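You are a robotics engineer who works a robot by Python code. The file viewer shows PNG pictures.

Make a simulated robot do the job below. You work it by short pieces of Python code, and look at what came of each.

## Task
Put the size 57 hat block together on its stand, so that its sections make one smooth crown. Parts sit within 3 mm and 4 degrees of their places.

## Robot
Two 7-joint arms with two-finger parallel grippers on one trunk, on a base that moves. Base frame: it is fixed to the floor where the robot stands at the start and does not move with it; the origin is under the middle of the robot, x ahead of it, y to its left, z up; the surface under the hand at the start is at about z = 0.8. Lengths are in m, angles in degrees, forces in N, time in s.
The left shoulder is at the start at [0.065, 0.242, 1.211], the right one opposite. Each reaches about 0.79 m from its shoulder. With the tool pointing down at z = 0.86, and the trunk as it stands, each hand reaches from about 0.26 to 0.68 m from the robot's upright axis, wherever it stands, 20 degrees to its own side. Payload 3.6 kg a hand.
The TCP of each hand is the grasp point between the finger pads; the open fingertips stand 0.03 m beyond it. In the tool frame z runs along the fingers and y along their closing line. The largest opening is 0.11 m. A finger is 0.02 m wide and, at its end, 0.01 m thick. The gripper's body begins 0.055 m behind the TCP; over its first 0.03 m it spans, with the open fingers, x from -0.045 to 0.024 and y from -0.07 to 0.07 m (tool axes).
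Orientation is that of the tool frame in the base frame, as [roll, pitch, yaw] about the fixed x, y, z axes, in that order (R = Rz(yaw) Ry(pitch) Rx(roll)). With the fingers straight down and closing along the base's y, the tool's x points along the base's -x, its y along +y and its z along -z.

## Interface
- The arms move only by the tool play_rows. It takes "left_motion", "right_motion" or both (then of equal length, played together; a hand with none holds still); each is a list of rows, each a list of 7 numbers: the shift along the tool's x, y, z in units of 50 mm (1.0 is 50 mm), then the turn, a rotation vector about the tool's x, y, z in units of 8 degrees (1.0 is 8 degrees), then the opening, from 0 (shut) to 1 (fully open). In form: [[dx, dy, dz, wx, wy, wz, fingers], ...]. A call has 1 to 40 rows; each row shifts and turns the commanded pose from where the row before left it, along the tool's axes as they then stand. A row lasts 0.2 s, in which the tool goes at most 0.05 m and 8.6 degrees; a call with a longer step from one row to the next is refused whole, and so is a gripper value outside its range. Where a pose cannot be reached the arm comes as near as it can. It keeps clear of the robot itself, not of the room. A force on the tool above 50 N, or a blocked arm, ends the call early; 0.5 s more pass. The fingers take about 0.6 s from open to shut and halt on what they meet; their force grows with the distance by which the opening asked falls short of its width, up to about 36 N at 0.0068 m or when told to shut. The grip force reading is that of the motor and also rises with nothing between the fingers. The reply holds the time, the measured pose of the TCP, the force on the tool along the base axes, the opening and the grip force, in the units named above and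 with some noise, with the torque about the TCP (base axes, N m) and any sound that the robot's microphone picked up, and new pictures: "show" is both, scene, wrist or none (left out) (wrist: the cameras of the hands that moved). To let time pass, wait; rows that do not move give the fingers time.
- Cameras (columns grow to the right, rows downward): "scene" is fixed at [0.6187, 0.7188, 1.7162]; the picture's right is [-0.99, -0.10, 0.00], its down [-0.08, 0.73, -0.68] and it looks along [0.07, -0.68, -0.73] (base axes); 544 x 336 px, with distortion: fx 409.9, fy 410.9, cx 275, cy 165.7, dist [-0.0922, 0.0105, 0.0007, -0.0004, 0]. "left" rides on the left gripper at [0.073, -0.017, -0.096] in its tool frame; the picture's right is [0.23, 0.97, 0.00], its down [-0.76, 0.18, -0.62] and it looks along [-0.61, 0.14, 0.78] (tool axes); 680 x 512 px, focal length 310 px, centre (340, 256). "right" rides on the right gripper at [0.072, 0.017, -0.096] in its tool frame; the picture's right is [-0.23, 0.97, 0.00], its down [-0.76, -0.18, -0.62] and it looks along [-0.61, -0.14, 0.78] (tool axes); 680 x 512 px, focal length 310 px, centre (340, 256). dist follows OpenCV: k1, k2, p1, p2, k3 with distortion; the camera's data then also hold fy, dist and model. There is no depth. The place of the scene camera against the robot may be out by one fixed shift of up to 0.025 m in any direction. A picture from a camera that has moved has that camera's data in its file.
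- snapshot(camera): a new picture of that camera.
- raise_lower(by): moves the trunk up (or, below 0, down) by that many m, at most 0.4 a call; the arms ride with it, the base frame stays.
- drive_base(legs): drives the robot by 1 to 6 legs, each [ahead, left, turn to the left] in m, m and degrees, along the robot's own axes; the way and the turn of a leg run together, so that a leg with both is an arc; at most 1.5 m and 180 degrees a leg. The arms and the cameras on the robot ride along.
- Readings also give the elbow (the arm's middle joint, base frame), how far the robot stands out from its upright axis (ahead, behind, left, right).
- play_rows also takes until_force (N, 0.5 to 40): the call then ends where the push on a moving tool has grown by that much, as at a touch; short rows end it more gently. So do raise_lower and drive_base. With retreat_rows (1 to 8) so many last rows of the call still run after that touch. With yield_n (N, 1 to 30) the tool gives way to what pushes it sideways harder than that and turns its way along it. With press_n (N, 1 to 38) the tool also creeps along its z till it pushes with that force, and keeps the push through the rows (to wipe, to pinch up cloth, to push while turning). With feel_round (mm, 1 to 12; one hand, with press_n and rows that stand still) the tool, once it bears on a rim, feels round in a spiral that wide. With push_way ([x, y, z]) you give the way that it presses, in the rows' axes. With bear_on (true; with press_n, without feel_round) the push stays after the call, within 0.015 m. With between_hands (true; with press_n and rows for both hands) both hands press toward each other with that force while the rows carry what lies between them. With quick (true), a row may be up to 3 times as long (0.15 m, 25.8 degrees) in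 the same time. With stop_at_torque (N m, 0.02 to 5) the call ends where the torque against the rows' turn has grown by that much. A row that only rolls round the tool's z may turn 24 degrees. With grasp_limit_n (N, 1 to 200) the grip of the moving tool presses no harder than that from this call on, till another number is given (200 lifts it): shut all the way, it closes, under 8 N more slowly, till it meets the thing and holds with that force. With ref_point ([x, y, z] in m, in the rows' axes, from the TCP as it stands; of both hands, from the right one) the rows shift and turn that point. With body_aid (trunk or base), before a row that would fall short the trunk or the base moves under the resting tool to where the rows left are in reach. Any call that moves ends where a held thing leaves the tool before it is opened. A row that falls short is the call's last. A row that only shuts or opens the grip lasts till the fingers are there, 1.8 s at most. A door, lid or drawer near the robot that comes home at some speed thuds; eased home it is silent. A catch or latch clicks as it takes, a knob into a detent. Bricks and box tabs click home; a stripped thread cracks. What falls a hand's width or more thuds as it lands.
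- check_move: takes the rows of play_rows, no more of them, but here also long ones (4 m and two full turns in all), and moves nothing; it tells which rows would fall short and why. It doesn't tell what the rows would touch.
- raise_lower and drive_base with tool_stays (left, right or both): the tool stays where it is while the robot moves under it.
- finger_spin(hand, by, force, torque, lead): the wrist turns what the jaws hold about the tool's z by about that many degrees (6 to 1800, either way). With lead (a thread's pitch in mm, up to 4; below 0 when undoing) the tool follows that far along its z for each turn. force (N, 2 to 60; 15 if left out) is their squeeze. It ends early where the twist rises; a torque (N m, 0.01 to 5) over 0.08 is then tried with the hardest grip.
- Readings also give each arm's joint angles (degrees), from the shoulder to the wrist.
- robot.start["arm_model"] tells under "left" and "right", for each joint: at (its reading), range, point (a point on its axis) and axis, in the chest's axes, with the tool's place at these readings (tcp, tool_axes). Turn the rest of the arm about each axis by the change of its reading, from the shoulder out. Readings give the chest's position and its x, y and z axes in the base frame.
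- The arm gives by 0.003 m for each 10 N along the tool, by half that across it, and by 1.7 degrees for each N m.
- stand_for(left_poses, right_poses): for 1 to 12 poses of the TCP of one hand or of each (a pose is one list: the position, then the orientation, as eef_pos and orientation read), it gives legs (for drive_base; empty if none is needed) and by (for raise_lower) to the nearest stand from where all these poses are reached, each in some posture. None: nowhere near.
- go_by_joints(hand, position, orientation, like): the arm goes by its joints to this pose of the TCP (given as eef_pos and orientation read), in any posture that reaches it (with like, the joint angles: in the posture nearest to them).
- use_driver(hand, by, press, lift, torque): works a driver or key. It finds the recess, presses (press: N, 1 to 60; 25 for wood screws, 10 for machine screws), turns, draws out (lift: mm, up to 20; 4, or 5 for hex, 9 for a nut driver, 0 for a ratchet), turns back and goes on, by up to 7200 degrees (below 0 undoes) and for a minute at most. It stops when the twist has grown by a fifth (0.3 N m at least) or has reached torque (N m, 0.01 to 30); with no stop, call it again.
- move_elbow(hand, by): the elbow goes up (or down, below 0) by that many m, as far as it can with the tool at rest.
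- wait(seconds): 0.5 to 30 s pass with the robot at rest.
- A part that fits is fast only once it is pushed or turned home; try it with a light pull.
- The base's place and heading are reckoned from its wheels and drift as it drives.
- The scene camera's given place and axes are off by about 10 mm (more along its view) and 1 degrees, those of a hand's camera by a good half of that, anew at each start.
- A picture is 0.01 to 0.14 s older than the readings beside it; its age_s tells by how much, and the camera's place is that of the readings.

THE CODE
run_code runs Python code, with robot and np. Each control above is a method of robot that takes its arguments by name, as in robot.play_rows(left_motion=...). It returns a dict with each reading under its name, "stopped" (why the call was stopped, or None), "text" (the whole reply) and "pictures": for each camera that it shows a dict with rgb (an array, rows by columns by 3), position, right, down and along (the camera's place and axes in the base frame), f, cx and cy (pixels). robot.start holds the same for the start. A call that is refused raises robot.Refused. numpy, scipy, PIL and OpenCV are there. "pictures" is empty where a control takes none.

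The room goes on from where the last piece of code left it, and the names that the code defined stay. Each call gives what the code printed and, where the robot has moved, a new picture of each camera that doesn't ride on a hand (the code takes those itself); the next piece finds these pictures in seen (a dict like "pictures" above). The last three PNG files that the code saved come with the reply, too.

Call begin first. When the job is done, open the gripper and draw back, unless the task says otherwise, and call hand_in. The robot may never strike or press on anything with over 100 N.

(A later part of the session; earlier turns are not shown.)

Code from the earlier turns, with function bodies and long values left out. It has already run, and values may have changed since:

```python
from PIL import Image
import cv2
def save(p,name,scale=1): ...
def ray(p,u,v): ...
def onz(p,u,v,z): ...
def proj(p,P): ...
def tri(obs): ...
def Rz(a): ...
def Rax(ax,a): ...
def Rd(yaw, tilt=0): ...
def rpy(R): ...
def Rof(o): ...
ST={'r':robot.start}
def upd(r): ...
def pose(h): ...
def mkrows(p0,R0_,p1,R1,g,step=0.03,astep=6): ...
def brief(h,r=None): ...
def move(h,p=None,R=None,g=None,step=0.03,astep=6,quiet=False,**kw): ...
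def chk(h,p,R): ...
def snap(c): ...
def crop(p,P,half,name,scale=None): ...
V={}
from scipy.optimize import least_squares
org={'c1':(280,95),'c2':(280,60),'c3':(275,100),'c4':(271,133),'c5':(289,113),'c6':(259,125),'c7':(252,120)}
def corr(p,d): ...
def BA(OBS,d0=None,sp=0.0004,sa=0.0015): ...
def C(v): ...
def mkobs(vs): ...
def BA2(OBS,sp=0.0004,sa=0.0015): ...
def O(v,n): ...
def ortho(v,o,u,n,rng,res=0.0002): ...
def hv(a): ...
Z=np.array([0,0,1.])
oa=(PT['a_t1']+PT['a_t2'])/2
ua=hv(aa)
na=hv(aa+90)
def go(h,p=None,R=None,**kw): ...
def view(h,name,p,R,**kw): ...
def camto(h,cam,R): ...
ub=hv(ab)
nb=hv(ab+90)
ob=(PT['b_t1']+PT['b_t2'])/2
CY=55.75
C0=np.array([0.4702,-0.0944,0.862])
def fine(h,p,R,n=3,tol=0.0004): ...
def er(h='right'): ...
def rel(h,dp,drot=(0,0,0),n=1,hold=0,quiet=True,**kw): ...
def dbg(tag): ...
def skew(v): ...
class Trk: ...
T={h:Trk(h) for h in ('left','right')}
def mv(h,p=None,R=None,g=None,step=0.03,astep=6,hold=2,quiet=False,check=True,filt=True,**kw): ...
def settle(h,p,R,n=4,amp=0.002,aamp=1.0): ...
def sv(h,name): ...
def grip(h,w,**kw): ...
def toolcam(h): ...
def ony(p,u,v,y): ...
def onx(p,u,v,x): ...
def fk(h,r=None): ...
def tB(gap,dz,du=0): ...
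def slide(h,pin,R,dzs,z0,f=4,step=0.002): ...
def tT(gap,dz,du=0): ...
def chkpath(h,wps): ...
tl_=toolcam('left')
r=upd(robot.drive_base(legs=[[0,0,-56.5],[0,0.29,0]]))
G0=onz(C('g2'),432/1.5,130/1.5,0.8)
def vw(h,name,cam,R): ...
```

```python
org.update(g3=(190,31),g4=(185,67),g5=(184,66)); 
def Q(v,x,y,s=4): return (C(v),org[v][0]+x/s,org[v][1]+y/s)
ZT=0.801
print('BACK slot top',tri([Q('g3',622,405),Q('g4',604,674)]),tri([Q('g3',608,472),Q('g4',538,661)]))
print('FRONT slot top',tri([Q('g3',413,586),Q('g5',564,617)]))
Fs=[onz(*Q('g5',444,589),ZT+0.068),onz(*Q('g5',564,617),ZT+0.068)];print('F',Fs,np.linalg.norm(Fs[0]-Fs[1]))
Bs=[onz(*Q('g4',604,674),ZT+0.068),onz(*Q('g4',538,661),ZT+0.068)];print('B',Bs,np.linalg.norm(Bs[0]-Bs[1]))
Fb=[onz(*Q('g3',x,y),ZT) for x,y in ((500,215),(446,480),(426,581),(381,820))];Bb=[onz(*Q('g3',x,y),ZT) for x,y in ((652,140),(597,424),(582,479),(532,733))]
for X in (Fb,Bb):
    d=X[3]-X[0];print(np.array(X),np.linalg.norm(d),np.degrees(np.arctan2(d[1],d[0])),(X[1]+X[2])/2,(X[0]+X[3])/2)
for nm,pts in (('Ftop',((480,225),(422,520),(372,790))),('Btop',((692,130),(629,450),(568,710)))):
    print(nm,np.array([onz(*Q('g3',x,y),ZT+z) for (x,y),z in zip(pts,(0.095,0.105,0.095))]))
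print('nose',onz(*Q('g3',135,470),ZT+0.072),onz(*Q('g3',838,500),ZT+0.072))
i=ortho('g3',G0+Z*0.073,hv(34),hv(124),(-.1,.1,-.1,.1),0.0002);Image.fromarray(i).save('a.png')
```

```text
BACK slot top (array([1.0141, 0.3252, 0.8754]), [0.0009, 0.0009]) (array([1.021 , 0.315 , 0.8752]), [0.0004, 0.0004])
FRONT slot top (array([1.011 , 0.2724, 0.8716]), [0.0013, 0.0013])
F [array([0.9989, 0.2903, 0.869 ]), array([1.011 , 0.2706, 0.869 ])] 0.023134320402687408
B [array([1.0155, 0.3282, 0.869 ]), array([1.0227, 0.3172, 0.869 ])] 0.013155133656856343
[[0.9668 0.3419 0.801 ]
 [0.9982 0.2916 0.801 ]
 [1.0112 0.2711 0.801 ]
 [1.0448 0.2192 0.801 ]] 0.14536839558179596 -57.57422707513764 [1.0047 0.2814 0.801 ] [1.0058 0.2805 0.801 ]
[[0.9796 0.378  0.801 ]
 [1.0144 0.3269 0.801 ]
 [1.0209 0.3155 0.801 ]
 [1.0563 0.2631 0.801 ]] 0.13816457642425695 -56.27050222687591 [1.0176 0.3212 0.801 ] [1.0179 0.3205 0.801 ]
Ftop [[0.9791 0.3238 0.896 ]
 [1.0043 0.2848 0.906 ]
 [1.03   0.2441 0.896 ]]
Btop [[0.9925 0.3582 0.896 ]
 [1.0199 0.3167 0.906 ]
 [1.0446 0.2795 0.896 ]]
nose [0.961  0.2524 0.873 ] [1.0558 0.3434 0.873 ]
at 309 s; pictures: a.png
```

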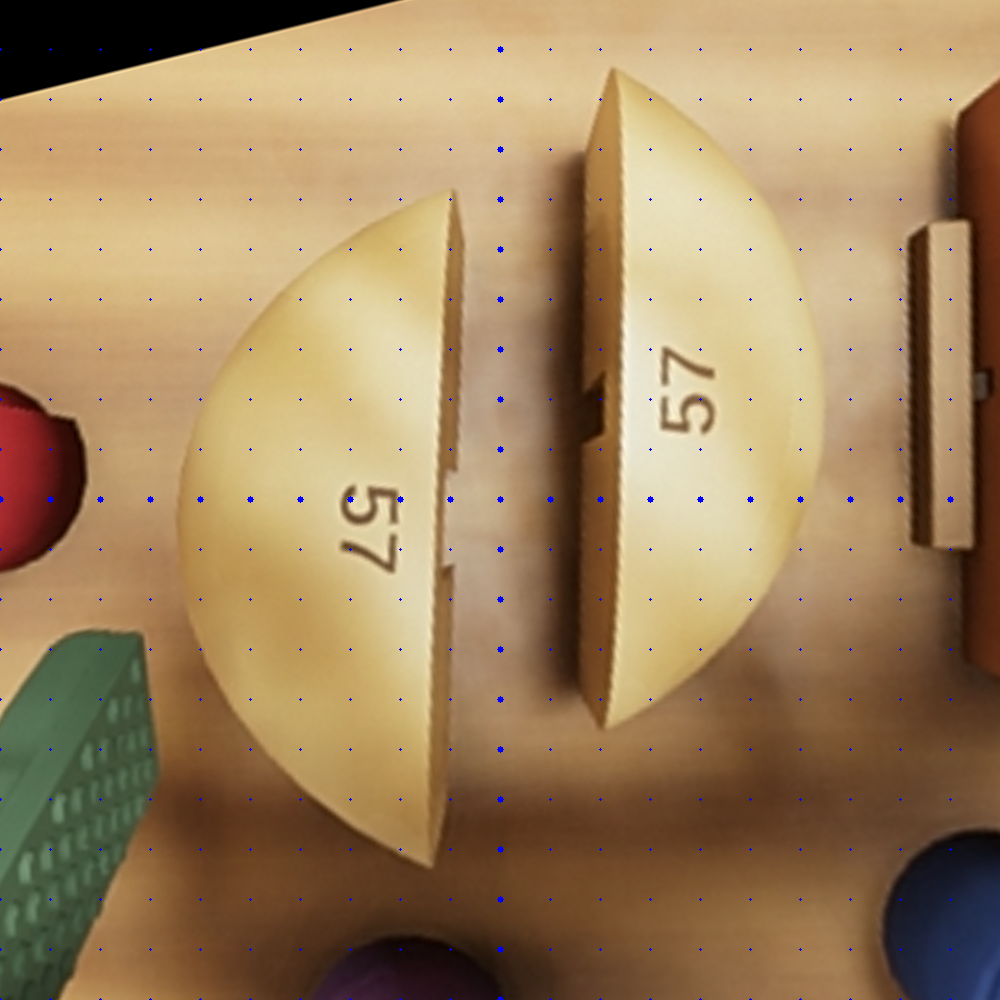

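```python
i=ortho('k1',C0+hv(CY)*0.04,hv(CY+90),Z,(-.09,.09,-.01,.115),0.00018);Image.fromarray(i).save('a.png')
# mirror comparison of the two sides' top views
i1=ortho('a6',oa+Z*0.085,ua,na,(-.059,.061,-.02,.065),0.00015);i2=ortho('s5',ob+Z*0.085+nb*0.0008,ub,nb,(-.059,.061,-.02,.065),0.00015)
def edges(i):
    g=cv2.GaussianBlur(i.astype(np.float32),(0,0),2);gx=cv2.Sobel(g,cv2.CV_32F,1,0);gy=cv2.Sobel(g,cv2.CV_32F,0,1)
    m=np.sqrt((gx**2+gy**2).sum(2));return np.clip(m/40,0,1)
e1,e2=edges(i1),edges(i2)
Image.fromarray((np.vstack([np.dstack([e1,e2,e2]),np.dstack([e1,e2[:,::-1],e2[:,::-1]])])*255).astype(np.uint8)).save('b.png')
```

```text
at 309 s; pictures: a.png, b.png
```

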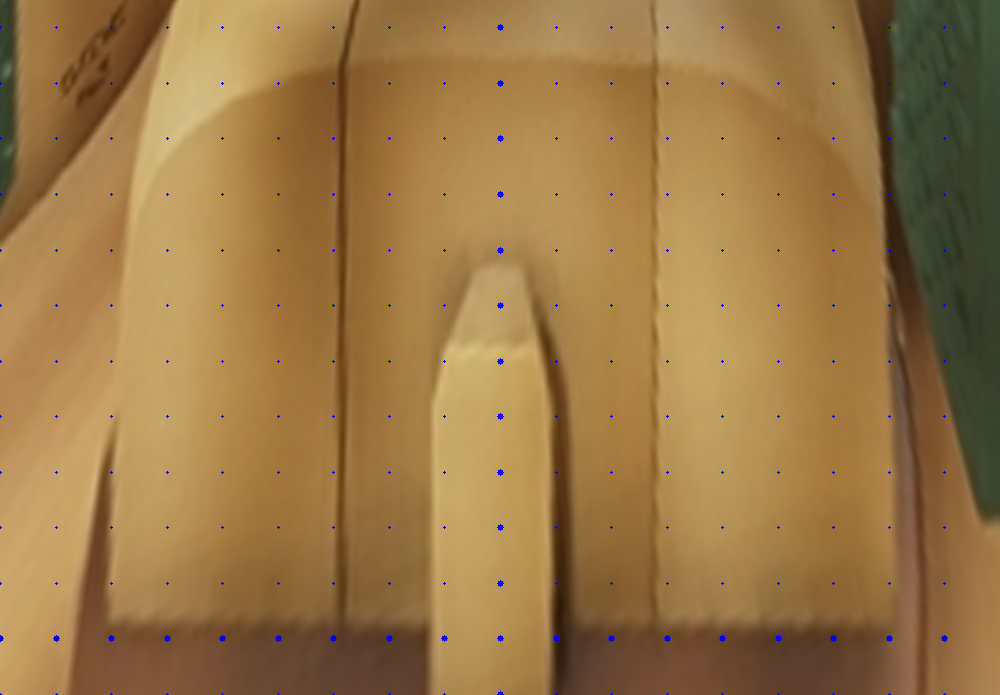

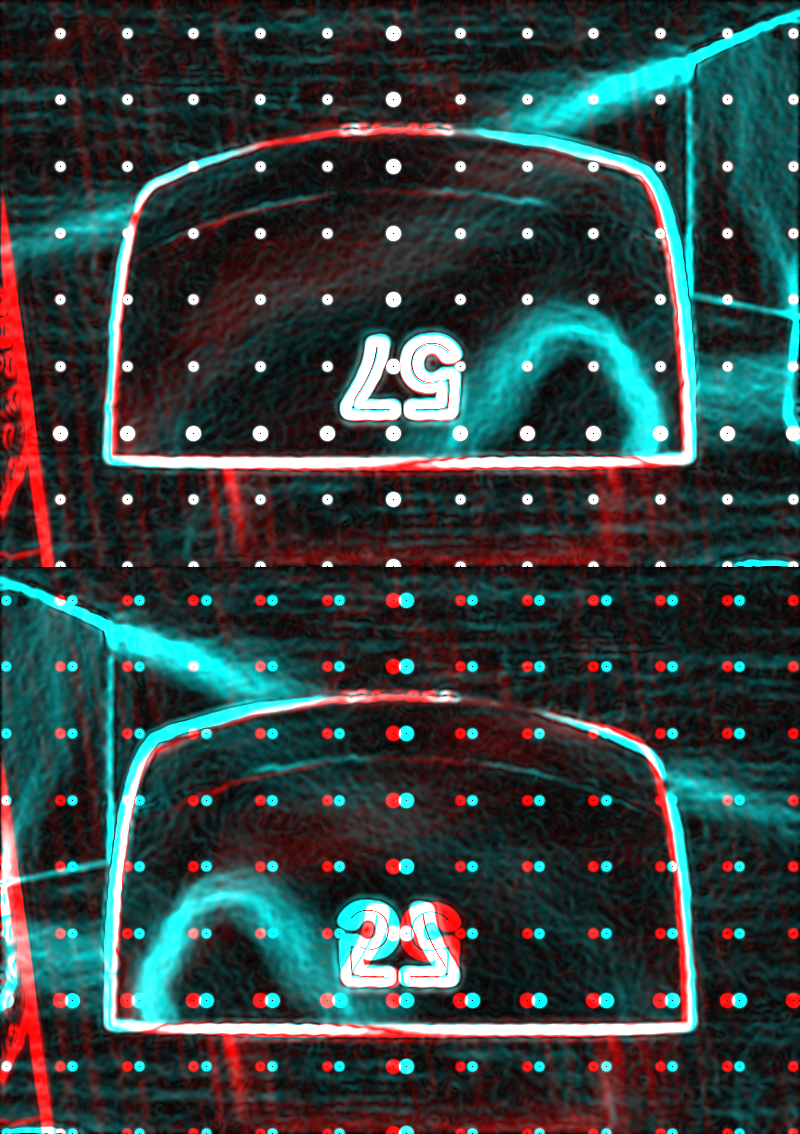

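```python
aF=-57.6; oF=np.array([1.005,0.281,ZT]); RF=Rd(aF); yF=hv(aF+90)
pF=oF-yF*0.0265+Z*0.103
mv('left',pF+Z*0.09,Rd(-100),g=0.070/0.11)
mv('left',pF+Z*0.06,RF)
settle('left',pF+Z*0.06,RF,6)
mv('left',pF+Z*0.036,RF,until_force=3)
sv('left','g6'); save(V['g6'],'a.png',1.5); print(ST['r']['left_joint angles'])
```

```text
left t 311.0 est [0.9826 0.2671 0.9942] meas-est [-0.1  1.3  0.8] F [-0.19, -0.24, 0.24] M [-0.01, 0.01, -0.01] w 0.0698 ff 0.0 stop None []
left t 313.1 est [0.9828 0.2667 0.9641] meas-est [ 0.6 -0.5  0.5] F [0.05, 0.21, -0.16] M [0.04, -0.02, -0.01] w 0.0698 ff 0.2 stop None []
settled (array([0.24, 0.24, 0.24]), array([0.06, 0.06, 0.06]))
left t 319.8 est [0.9827 0.2667 0.9399] meas-est [ 0.6 -0.7 -0.9] F [-0.2, 0.01, -0.17] M [-0.01, -0.02, 0.0] w 0.0698 ff 0.1 stop None []
[123.4, 30.2, -112.8, 115.4, 127.2, -85.6, 101.4]
at 320 s; pictures: scene, a.png
```

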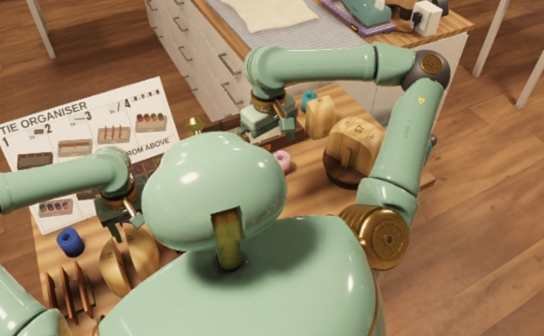

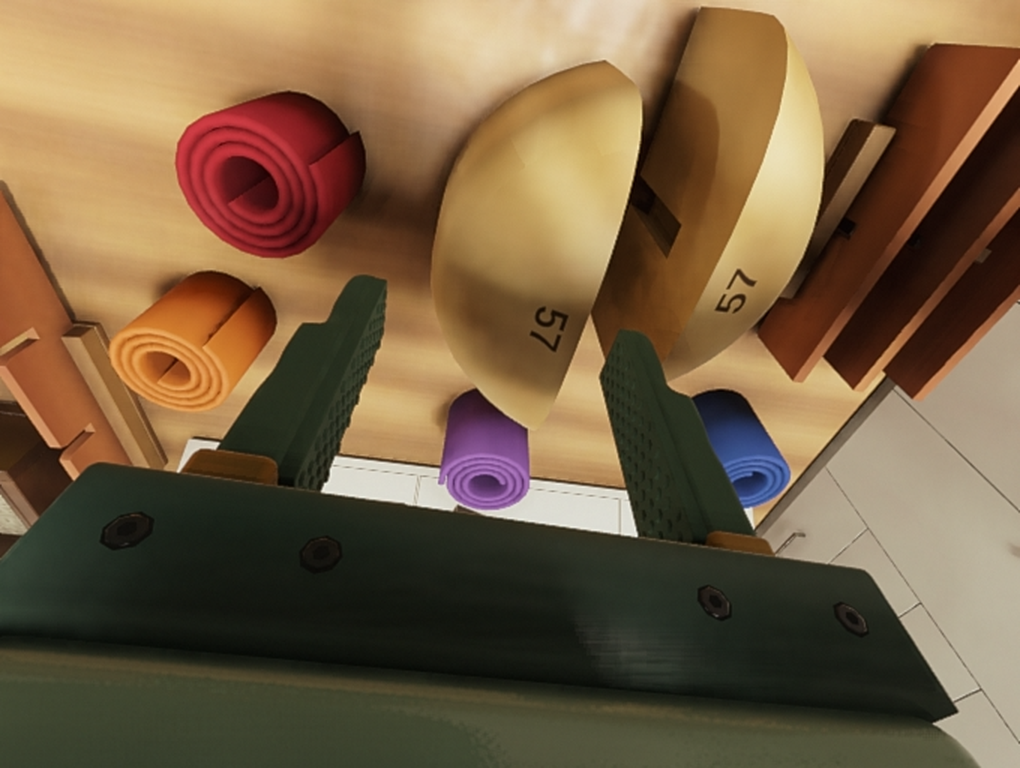

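```python
mv('left',pF,RF,until_force=3)
sv('left','g7')
grip('left',0.060); grip('left',0.055);grip('left',0.051)
sv('left','g8')
grip('left',0.040)
sv('left','g9')
mv('left',pF+Z*0.015,RF,step=0.005)
upd(robot.wait(seconds=1))
sv('left','g10')
Image.fromarray(np.vstack([np.hstack([V[k]['rgb'][0:360,230:510] for k in ('g7','g9','g10')])])).resize((1680,720),Image.BICUBIC).save('a.png')
```

```text
left t 321.8 est [0.9826 0.2668 0.904 ] meas-est [-0.  -0.1  0.4] F [0.4, -0.15, 0.34] M [0.02, 0.0, 0.01] w 0.0698 ff 0.0 stop None []
left t 322.8 pos [0.9829, 0.2668, 0.9044] ori [-179.9, -0.2, 122.4] F [0.9, -0.3, 0.6] M [0.0, 0.02, 0.03] w 0.06 ff 0.1 stop None
left t 323.8 pos [0.9825, 0.2665, 0.9046] ori [-179.9, 0.1, 122.3] F [-0.5, 0.0, 0.5] M [0.01, -0.01, -0.01] w 0.055 ff 0.0 stop None
left t 324.6 pos [0.9828, 0.2669, 0.9044] ori [-179.9, 0.1, 122.4] F [1.1, -1.2, 1.1] M [0.0, 0.02, -0.06] w 0.052 ff 4.1 stop None
left t 325.6 pos [0.9829, 0.2669, 0.9047] ori [-179.6, 0.1, 122.4] F [-0.1, -0.7, 1.7] M [-0.1, 0.07, 0.0] w 0.0512 ff 33.2 stop None
left t 326.7 est [0.9827 0.2669 0.9189] meas-est [ 0.6  0.6 -1. ] F [0.1, 0.35, -2.14] M [-0.03, 0.02, -0.01] w 0.0511 ff 32.8 stop None []
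at 328 s; pictures: scene, a.png
```

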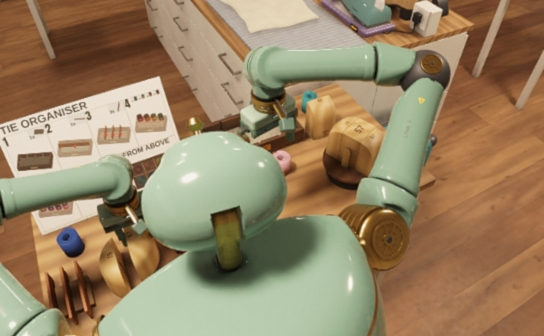

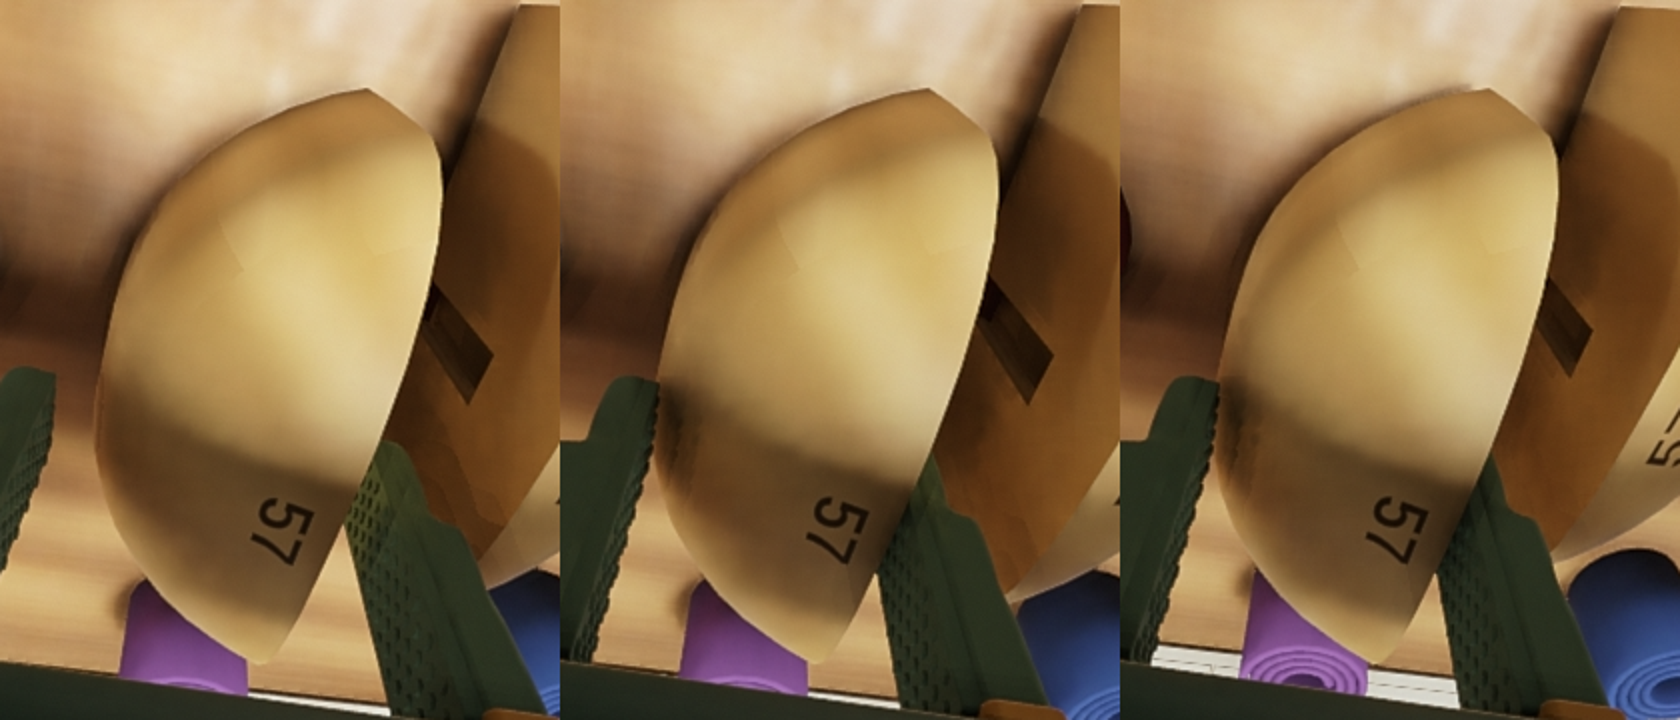

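```python
upd(robot.wait(seconds=8)); sv('left','g11')
def shift(a,b,box):
    x0,y0,x1,y1=box
    A=cv2.cvtColor(V[a]['rgb'],cv2.COLOR_RGB2GRAY).astype(np.float32);B=cv2.cvtColor(V[b]['rgb'],cv2.COLOR_RGB2GRAY).astype(np.float32)
    m=cv2.matchTemplate(B[y0-10:y1+10,x0-10:x1+10],A[y0:y1,x0:x1],cv2.TM_CCOEFF_NORMED);y,x=np.unravel_index(m.argmax(),m.shape)
    def sub(a,b,c): return 0.5*(a-c)/(a-2*b+c)
    try: return round(x-10+sub(*m[y,x-1:x+2]),2),round(y-10+sub(*m[y-1:y+2,x]),2),round(float(m.max()),2)
    except Exception: return x-10,y-10,float(m.max())
print(shift('g10','g11',(352,244,388,286)),shift('g9','g11',(352,244,388,286)),ST['r']['left_width'])
mv('left',pF+Z*0.16,RF,step=0.015)
Rm=Rd(aF+180); pm=pF+Z*0.16-yF*0.03
print(chkpath('left',[(pm,Rd(aF-90)),(pm,Rm)]))
print(T['right'].p,rpy(T['right'].R),ST['r']['right_joint angles'])
```

```text
(np.float64(-0.02), np.float64(-0.0), 1.0) (np.float64(-0.18), np.float64(-0.07), 0.99) 0.0511
left t 338.2 est [0.9826 0.2671 1.064 ] meas-est [-0.3  1.4 -0.2] F [0.02, -0.14, -1.98] M [-0.01, 0.02, -0.01] w 0.0511 ff 32.9 stop None []
5 10 every row is in reach
[0.7012 0.0939 1.0711] [-179.99999999999997, -0.09999999999999377, 135.6] [145.7, 49.9, -114.4, 119.3, 151.5, -104.9, 85.4]
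at 338 s; pictures: scene
```

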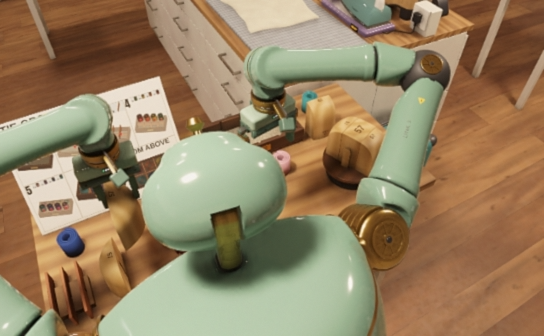

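```python
mv('left',pm,Rd(aF-90),astep=5); mv('left',pm,Rm,astep=5)
Rv=Rd(aF+90,30); cam=pm-yF*0.276; cam[2]=1.12
vw('right','m1',cam,Rv)
V['m1']['ltcp']=(T['left'].p.copy(),T['left'].R.copy())
crop(V['m1'],pm-yF*0.026-Z*0.04,125,'a.png',4)
```

```text
left t 342.3 est [0.9572 0.2507 1.0635] meas-est [-0.4  0.1 -1.5] F [0.34, -0.01, -2.28] M [0.05, 0.01, 0.0] w 0.0511 ff 32.6 stop None []
left t 346.4 est [0.9574 0.2507 1.0639] meas-est [ 0.2 -0.2 -0.2] F [-0.02, 0.38, -2.53] M [0.03, 0.0, 0.0] w 0.0511 ff 33.2 stop None []
right t 349.9 est [0.825  0.1526 1.0708] meas-est [0.9 0.1 0. ] F [0.19, 0.06, 0.24] M [0.0, -0.01, -0.01] w 0.1098 ff 0.0 stop None []
a.png origin 254 132 scale 4
at 352 s; pictures: scene, a.png
```

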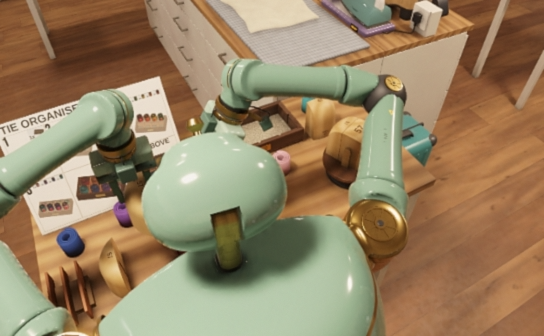

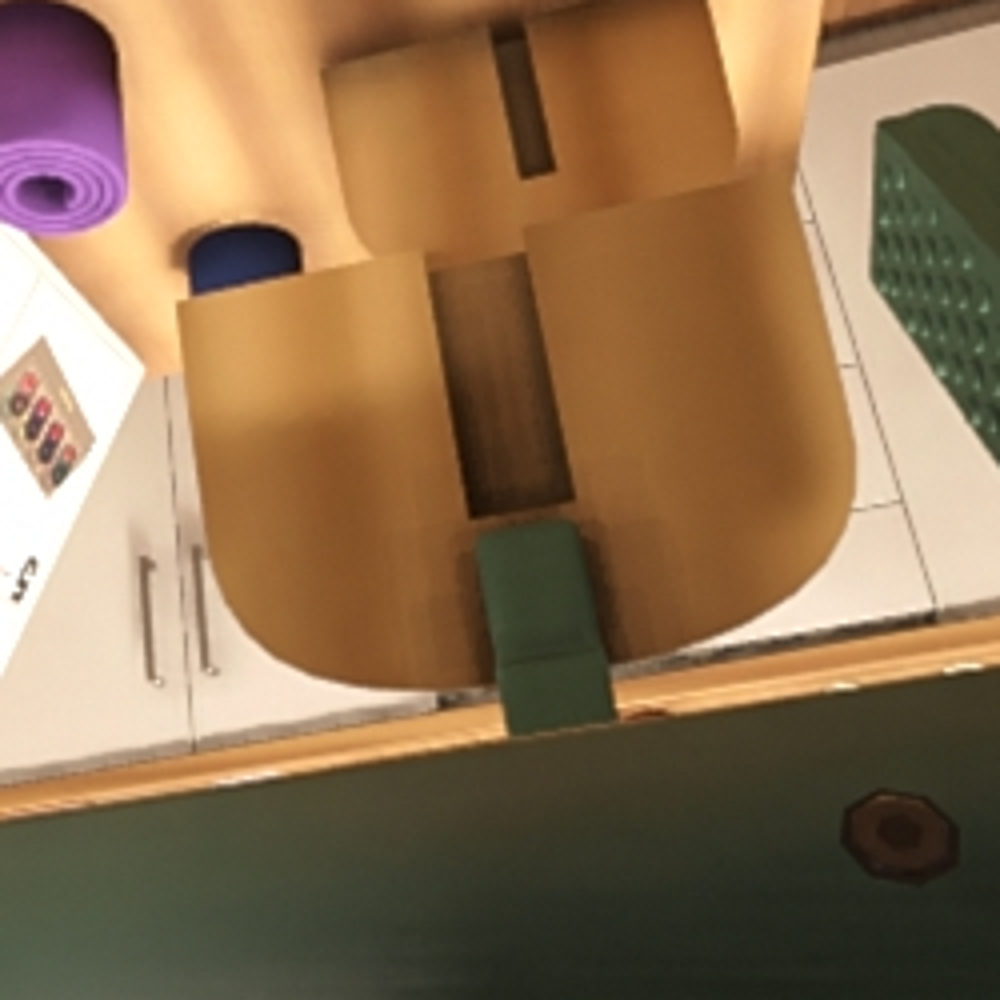

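```python
def intool(p,tcp):
    q=dict(p);t,R=tcp
    q['position']=R.T@(p['position']-t)
    for k in ('right','down','along'): q[k]=R.T@p[k]
    return q
cm=intool(C('m1'),V['m1']['ltcp']); print(cm['position'])
for k,(x,y,yy) in dict(c1=(177,302,.0256),c2=(787,171,.0256),s1=(426,251,.0256),s2=(523,230,.0256),s3=(470,521,.0256),s4=(576,499,.0256),f1=(476,542,.032),f2=(580,528,.032),f3=(509,735,.040),f4=(616,718,.040)).items():
    print(k,ony(cm,254+x/4,132+y/4,yy)*1000)
print('own cam corner',ony(tl_,230+368/2,88/2,0.0256)*1000,onz(tl_,230+368/2,88/2,0.103)*1000)
i=ortho('m1',V['m1']['ltcp'][0]+V['m1']['ltcp'][1][:,1]*0.0256,V['m1']['ltcp'][1][:,0],-V['m1']['ltcp'][1][:,2],(-.09,.09,-.115,.02),0.00018);Image.fromarray(i).save('a.png')
```

```text
[ 0.0001  0.276  -0.0557]
c1 [ 71.4628  25.6    103.5311]
c2 [-72.267   25.6    103.1908]
s1 [ 10.499   25.6    102.7271]
s2 [-12.3597  25.6    102.7247]
s3 [11.1588 25.6    34.7449]
s4 [-11.6182  25.6     35.2641]
f1 [10.3981 32.     27.6591]
f2 [-10.9116  32.      26.596 ]
f3 [ 10.1803  40.     -13.9641]
f4 [ -9.8954  40.     -14.0004]
own cam corner [69.8049 25.6    92.6589] [ 69.5629  27.7694 103.    ]
at 352 s; pictures: a.png
```

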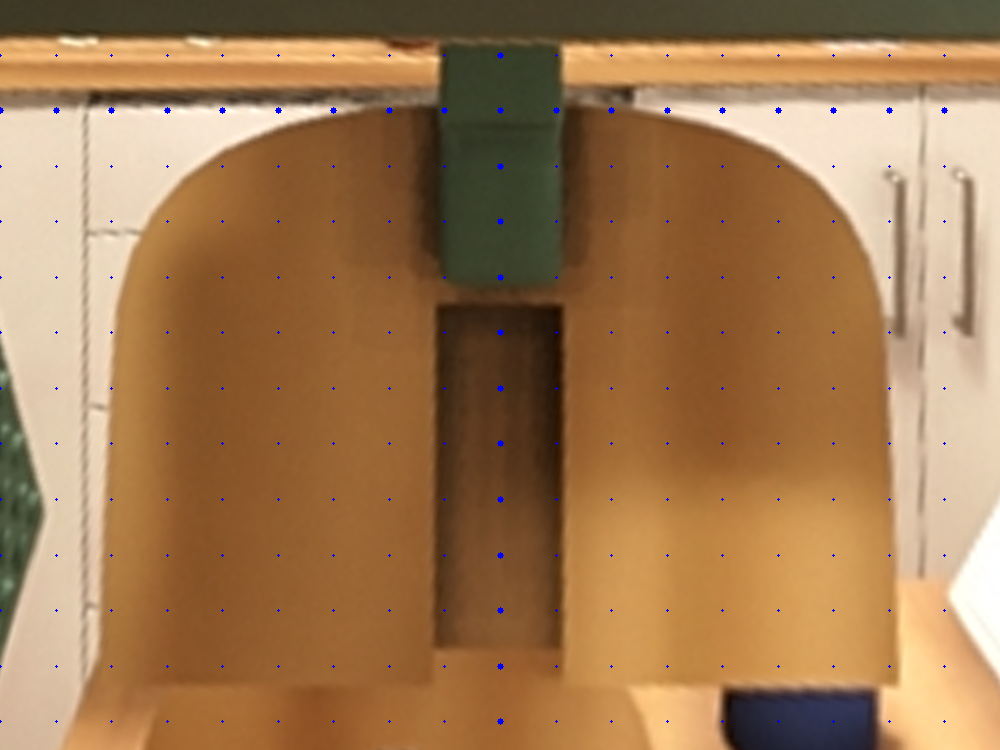

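```python
def rb(a,l,z):
    x,y,h=ST['r']['robot x, y, heading']; return np.array([x,y,z])+hv(h)*a+hv(h+90)*l
def hd(): return ST['r']['robot x, y, heading'][2]
mv('right',rb(0.42,-0.24,1.08),Rd(hd()+40))
mv('left',pm+Z*0.015,Rd(aF-90),astep=5); mv('left',rb(0.43,0.17,1.09),Rd(CY-90),astep=5)
x,y,h=ST['r']['robot x, y, heading']
def tab(s,m): return np.array([0.224,-0.126,0])+hv(33.7)*s+hv(123.7)*m
d=Rz(h).T@(tab(0.22,0.335)-[x,y,0]);print(d)
r=upd(robot.drive_base(legs=[[float(d[0]),float(d[1]),0]])); print(r['stopped'],r['robot x, y, heading'],r['left_eef_pos'],r['left_width'])
upd(robot.wait(seconds=0.5))
for h in T: T[h].reset()
sv('left','n0'); print(shift('g10','n0',(352,244,388,286))); save(V['n0'],'a.png',1.5)
sv('right','n1'); save(V['n1'],'b.png',1.5)
```

```text
right t 354.2 est [0.6858 0.0809 1.0795] meas-est [-0.5  0.3 -0.7] F [-0.8, -0.08, 0.11] M [-0.01, -0.01, 0.01] w 0.1098 ff 0.1 stop None []
left t 358.8 est [0.9569 0.2506 1.0791] meas-est [-1.1 -0.5  0.2] F [-0.14, -0.05, -2.52] M [-0.04, 0.0, 0.01] w 0.0511 ff 32.4 stop None []
left t 363.9 est [1.0261 0.3105 1.0902] meas-est [-0.2  1.1  0.3] F [0.04, 0.12, -2.4] M [0.0, -0.01, -0.02] w 0.0511 ff 32.7 stop None []
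[-0.0076 -0.5066  0.    ]
None [0.2214, 0.2726, -54.6] [0.6108, 0.0175, 1.0891] 0.0512
(np.float64(-0.09), np.float64(0.0), 0.85)
at 368 s; pictures: scene, a.png, b.png
```

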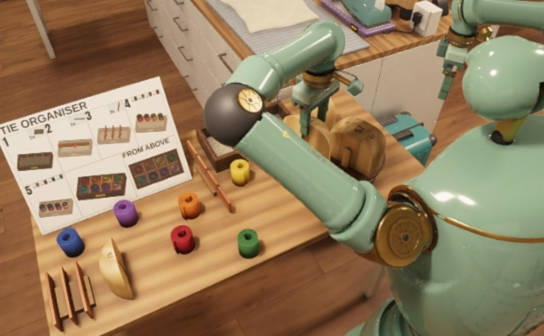

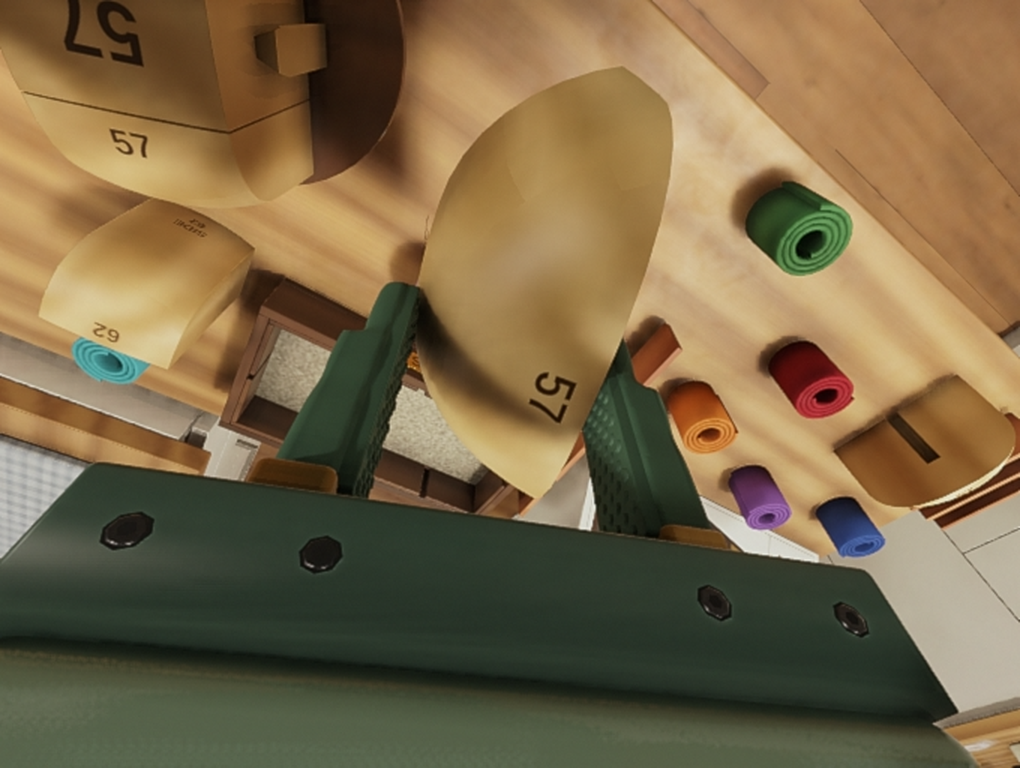

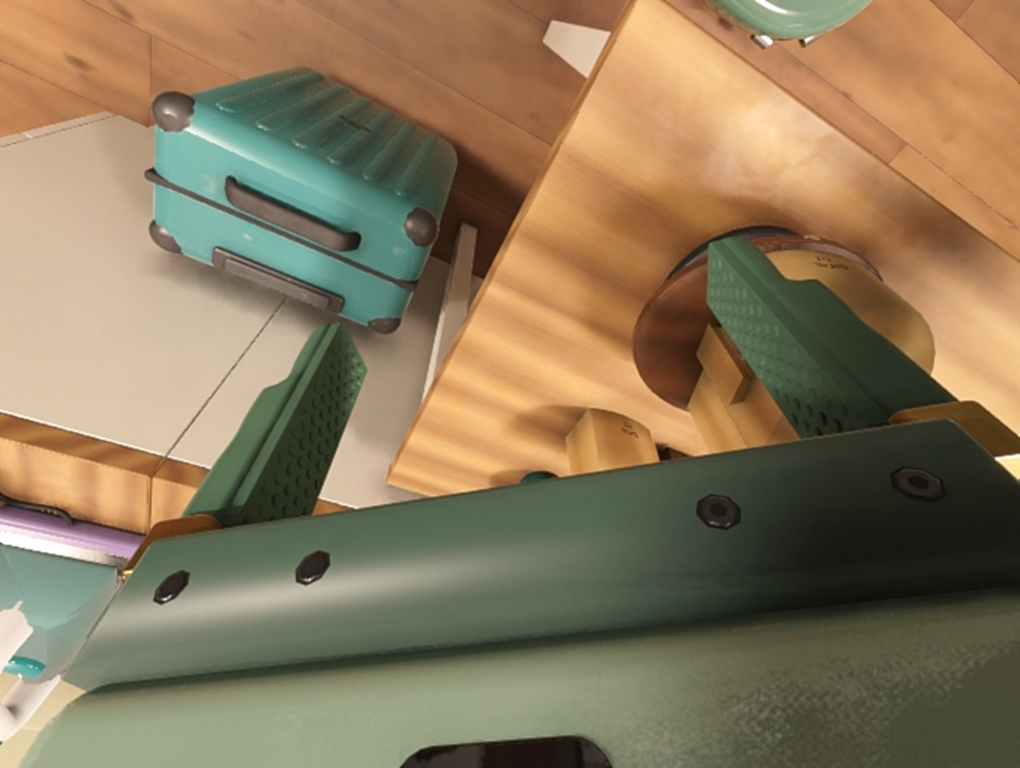

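```python
nR=hv(CY+180)
Rv=Rd(CY,0); cam=C0+nR*0.15; cam[2]=1.15
vw('right','n2',cam,Rv); crop(V['n2'],C0+Z*0.06+nR*0.02,125,'a.png',4)
Rv=Rd(CY,30); cam=C0+nR*0.34; cam[2]=1.05
vw('right','n3',cam,Rv); crop(V['n3'],C0+Z*0.06+nR*0.04,100,'b.png',5)
```

```text
right t 370.8 est [ 0.4348 -0.1674  1.0516] meas-est [-0.4 -0.9 -0.3] F [0.83, 0.29, -0.31] M [0.01, -0.04, 0.0] w 0.1098 ff 0.1 stop None []
a.png origin 244 81 scale 4
right t 374.4 est [ 0.3501 -0.2907  1.0009] meas-est [-0.9 -0.7  0.2] F [-0.35, -0.09, -0.72] M [0.0, -0.01, 0.0] w 0.1098 ff 0.1 stop None []
b.png origin 277 145 scale 5
at 376 s; pictures: scene, a.png, b.png
```

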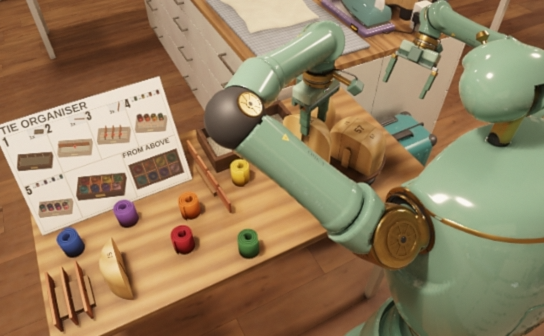

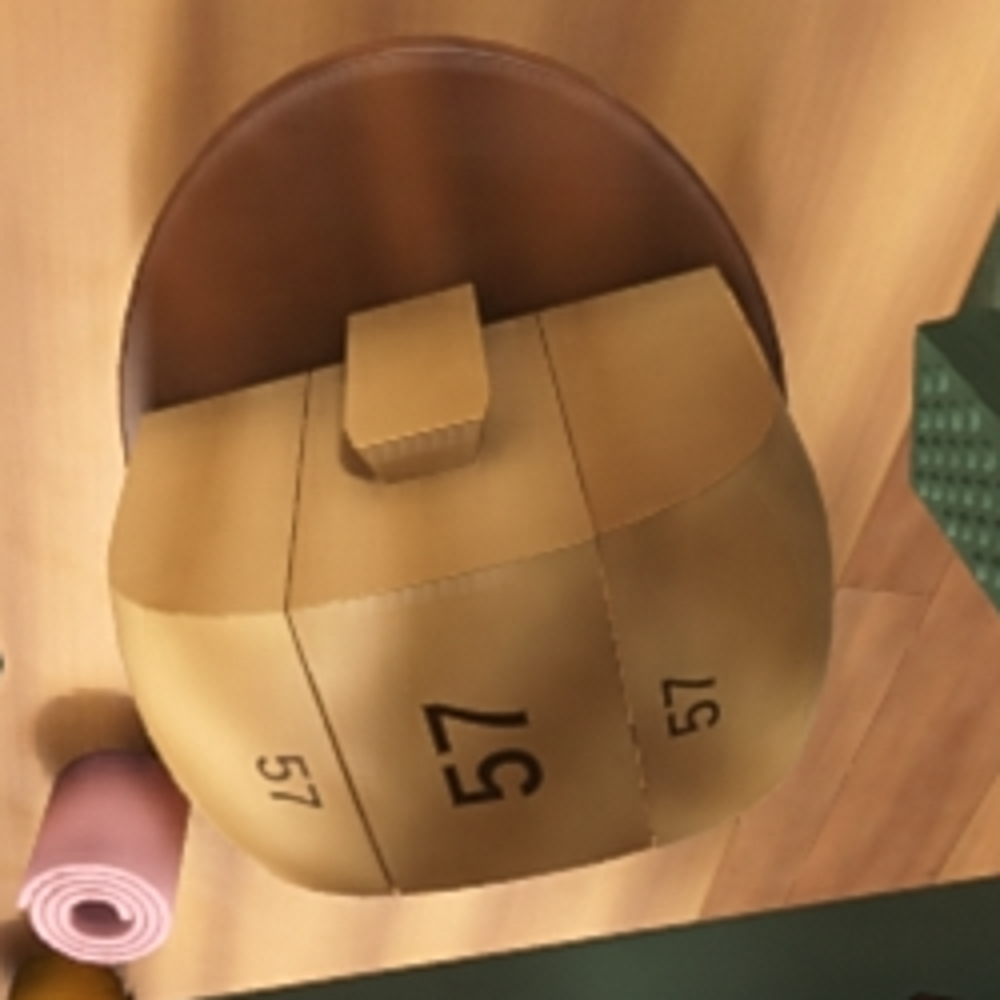

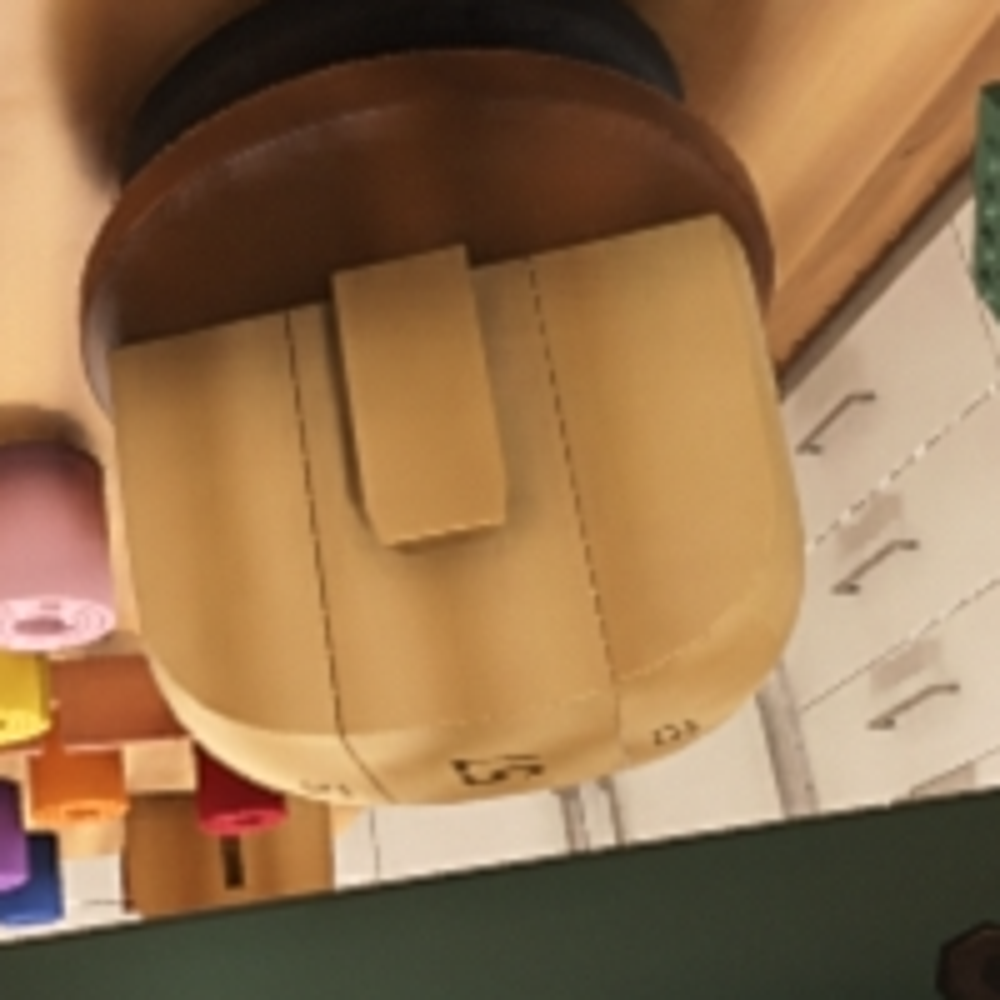

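```python
MOD=dict(TR=(-40,-28.3,102.3),BR=(-40,28.3,102.3),bTR=(-40,-28.3,0),bBR=(-40,28.3,0),Ro0=(-51.7,-15,0),Ro1=(-51.7,15,0),oTR=(-40,-72,0),oBR=(-40,70.2,0),TL=(40,-28.3,101.6),BL=(40,28.3,101.6),bTL=(40,-28.3,0),bBL=(40,28.3,0),Lo1=(51.7,-10,0),Lo0=(51.7,10,0),oTL=(40,-70.3,0),oBL=(40,71.8,0))
def fitcore(obs,x0):
    def res(x):
        return np.concatenate([proj(C(v),x[:3]+Rz(x[3])@np.array(MOD[n])/1000)[0]-(u,w) for v,n,u,w in obs])
    s=least_squares(res,x0,x_scale=[.001,.001,.001,.1]);print('fit',s.x,'rms',np.sqrt(np.mean(s.fun**2)).round(2));return s.x
def ob_(v,o,s,d): return [(v,n,o[0]+x/s,o[1]+y/s) for n,(x,y) in d.items()]
o2=ob_('n2',(244,81),4,dict(TR=(287,611),BR=(597,539),bTR=(311,372),bBR=(538,313),Ro0=(348,315),Ro1=(472,283),oTR=(141,414),oBR=(717,266),TL=(394,892),BL=(654,845)))
o3=ob_('n3',(277,145),5,dict(TR=(342,737),BR=(616,686),bTR=(288,311),bBR=(530,257),Ro0=(333,272),Ro1=(465,243),oTR=(110,350),oBR=(719,213)))
fitcore(o2,[*C0,CY]);fitcore(o3,[*C0,CY]);x=fitcore(o2+o3,[*C0,CY])
C1=x[:3].copy();CY1=x[3]
```

```text
fit [ 0.4881 -0.0954  0.8614 57.1692] rms 0.52
fit [ 0.4878 -0.0962  0.8633 57.1024] rms 0.25
fit [ 0.4877 -0.0959  0.8628 57.1909] rms 0.49
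at 376 s; pictures: none, as the robot has not moved
```

```python
nR=hv(CY1+180); RR_=Rd(CY1-90); uR=hv(CY1+90)
def tR(gap,dz,du=0): return C1+nR*(0.040+0.0256+gap)+uR*du+Z*(0.103+dz)
print(chkpath('left',[(tR(0.008,0.128),RR_),(tR(0.0,0.028),RR_),(tR(0.0,0.10),RR_)]))
mv('left',tR(0.010,0.128),RR_,step=0.015)
settle('left',tR(0.010,0.126),RR_,6)
mv('left',tR(0.007,0.080),RR_,until_force=3)
sv('left','n4'); save(V['n4'],'a.png',1.5)
sv('right','n5'); crop(V['n5'],C1+Z*0.08+nR*0.04,100,'b.png',5)
print(ST['r']['left_joint angles'])
```

```text
3 5 6 every row is in reach
left t 380.4 est [ 0.4469 -0.1592  1.0953] meas-est [0.2 0.1 0.8] F [0.06, -0.51, -2.54] M [-0.02, -0.02, 0.0] w 0.0512 ff 32.8 stop None []
settled (array([0.28, 0.28, 0.28]), array([0.07, 0.07, 0.07]))
left t 388.4 est [ 0.4485 -0.1568  1.0459] meas-est [0.9 1.3 0.7] F [-0.09, -0.06, -2.73] M [-0.01, -0.01, 0.0] w 0.0512 ff 33.3 stop None []
b.png origin 266 169 scale 5
[127.9, -0.6, -101.8, 78.3, 149.2, -101.5, 128.3]
at 388 s; pictures: scene, a.png, b.png
```

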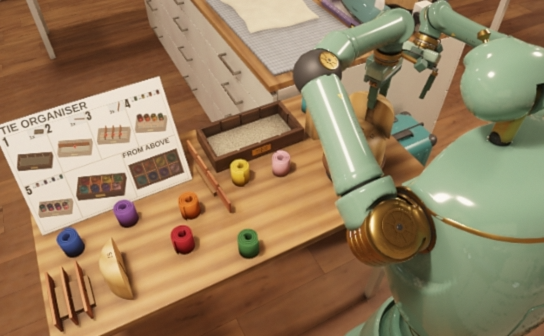

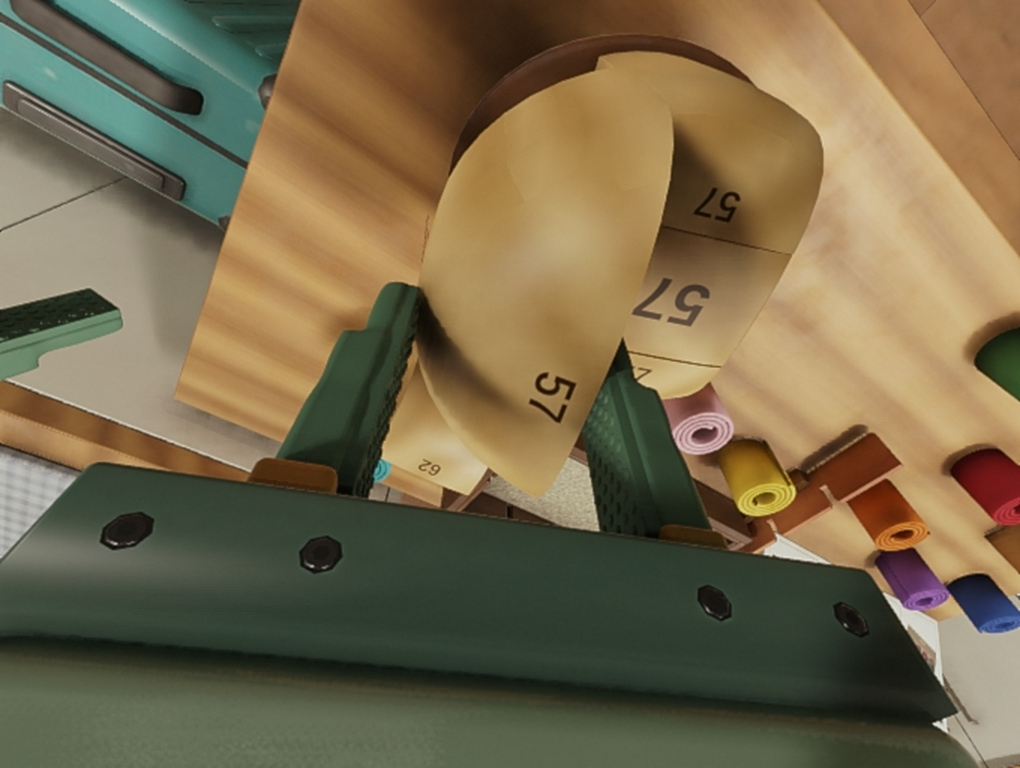

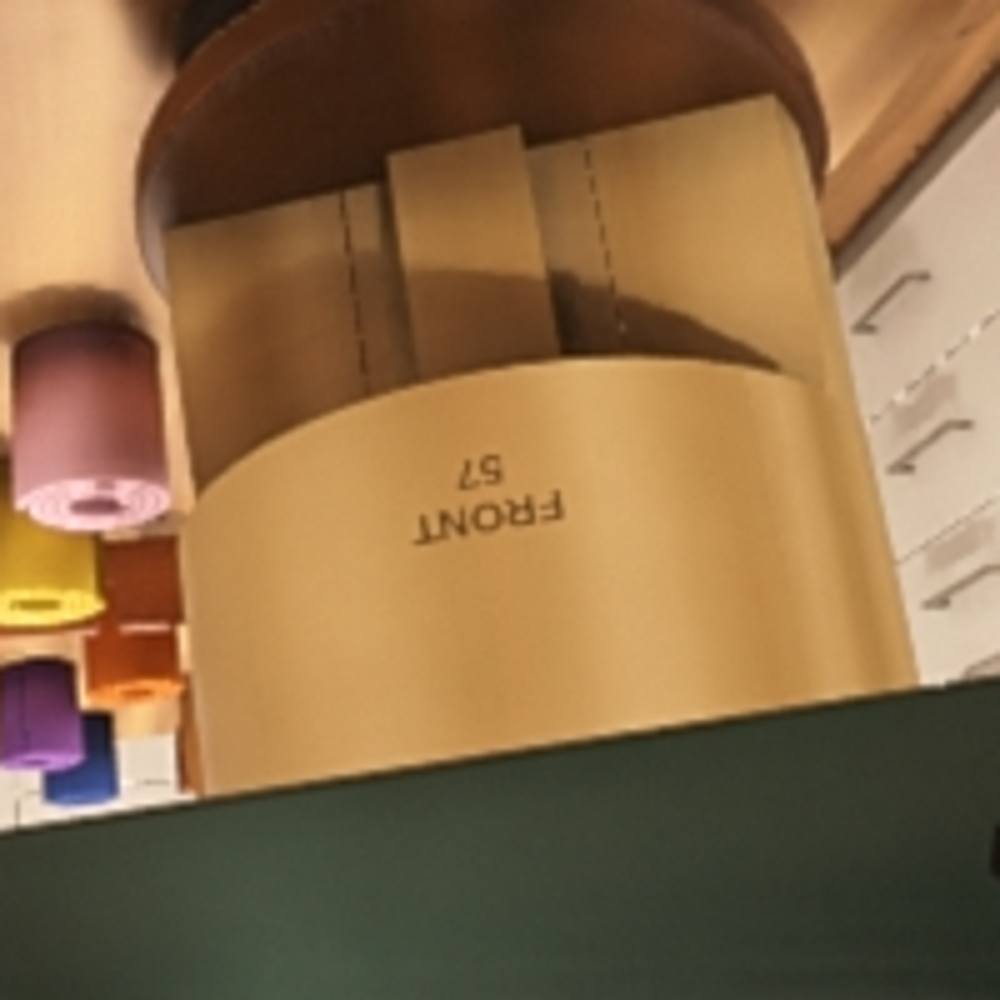

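```python
i1=ortho('n5',C1+nR*0.047,uR,Z,(-.09,.09,0.06,.14),0.00018)
i2=ortho('n5',C1+nR*0.040,uR,Z,(-.09,.09,-0.01,.05),0.00018)
Image.fromarray(np.vstack([i1,i2])).save('a.png')
crop(V['n4'],(460,110),110,'b.png',4)
```

```text
b.png origin 350 0 scale 4
at 388 s; pictures: a.png, b.png
```

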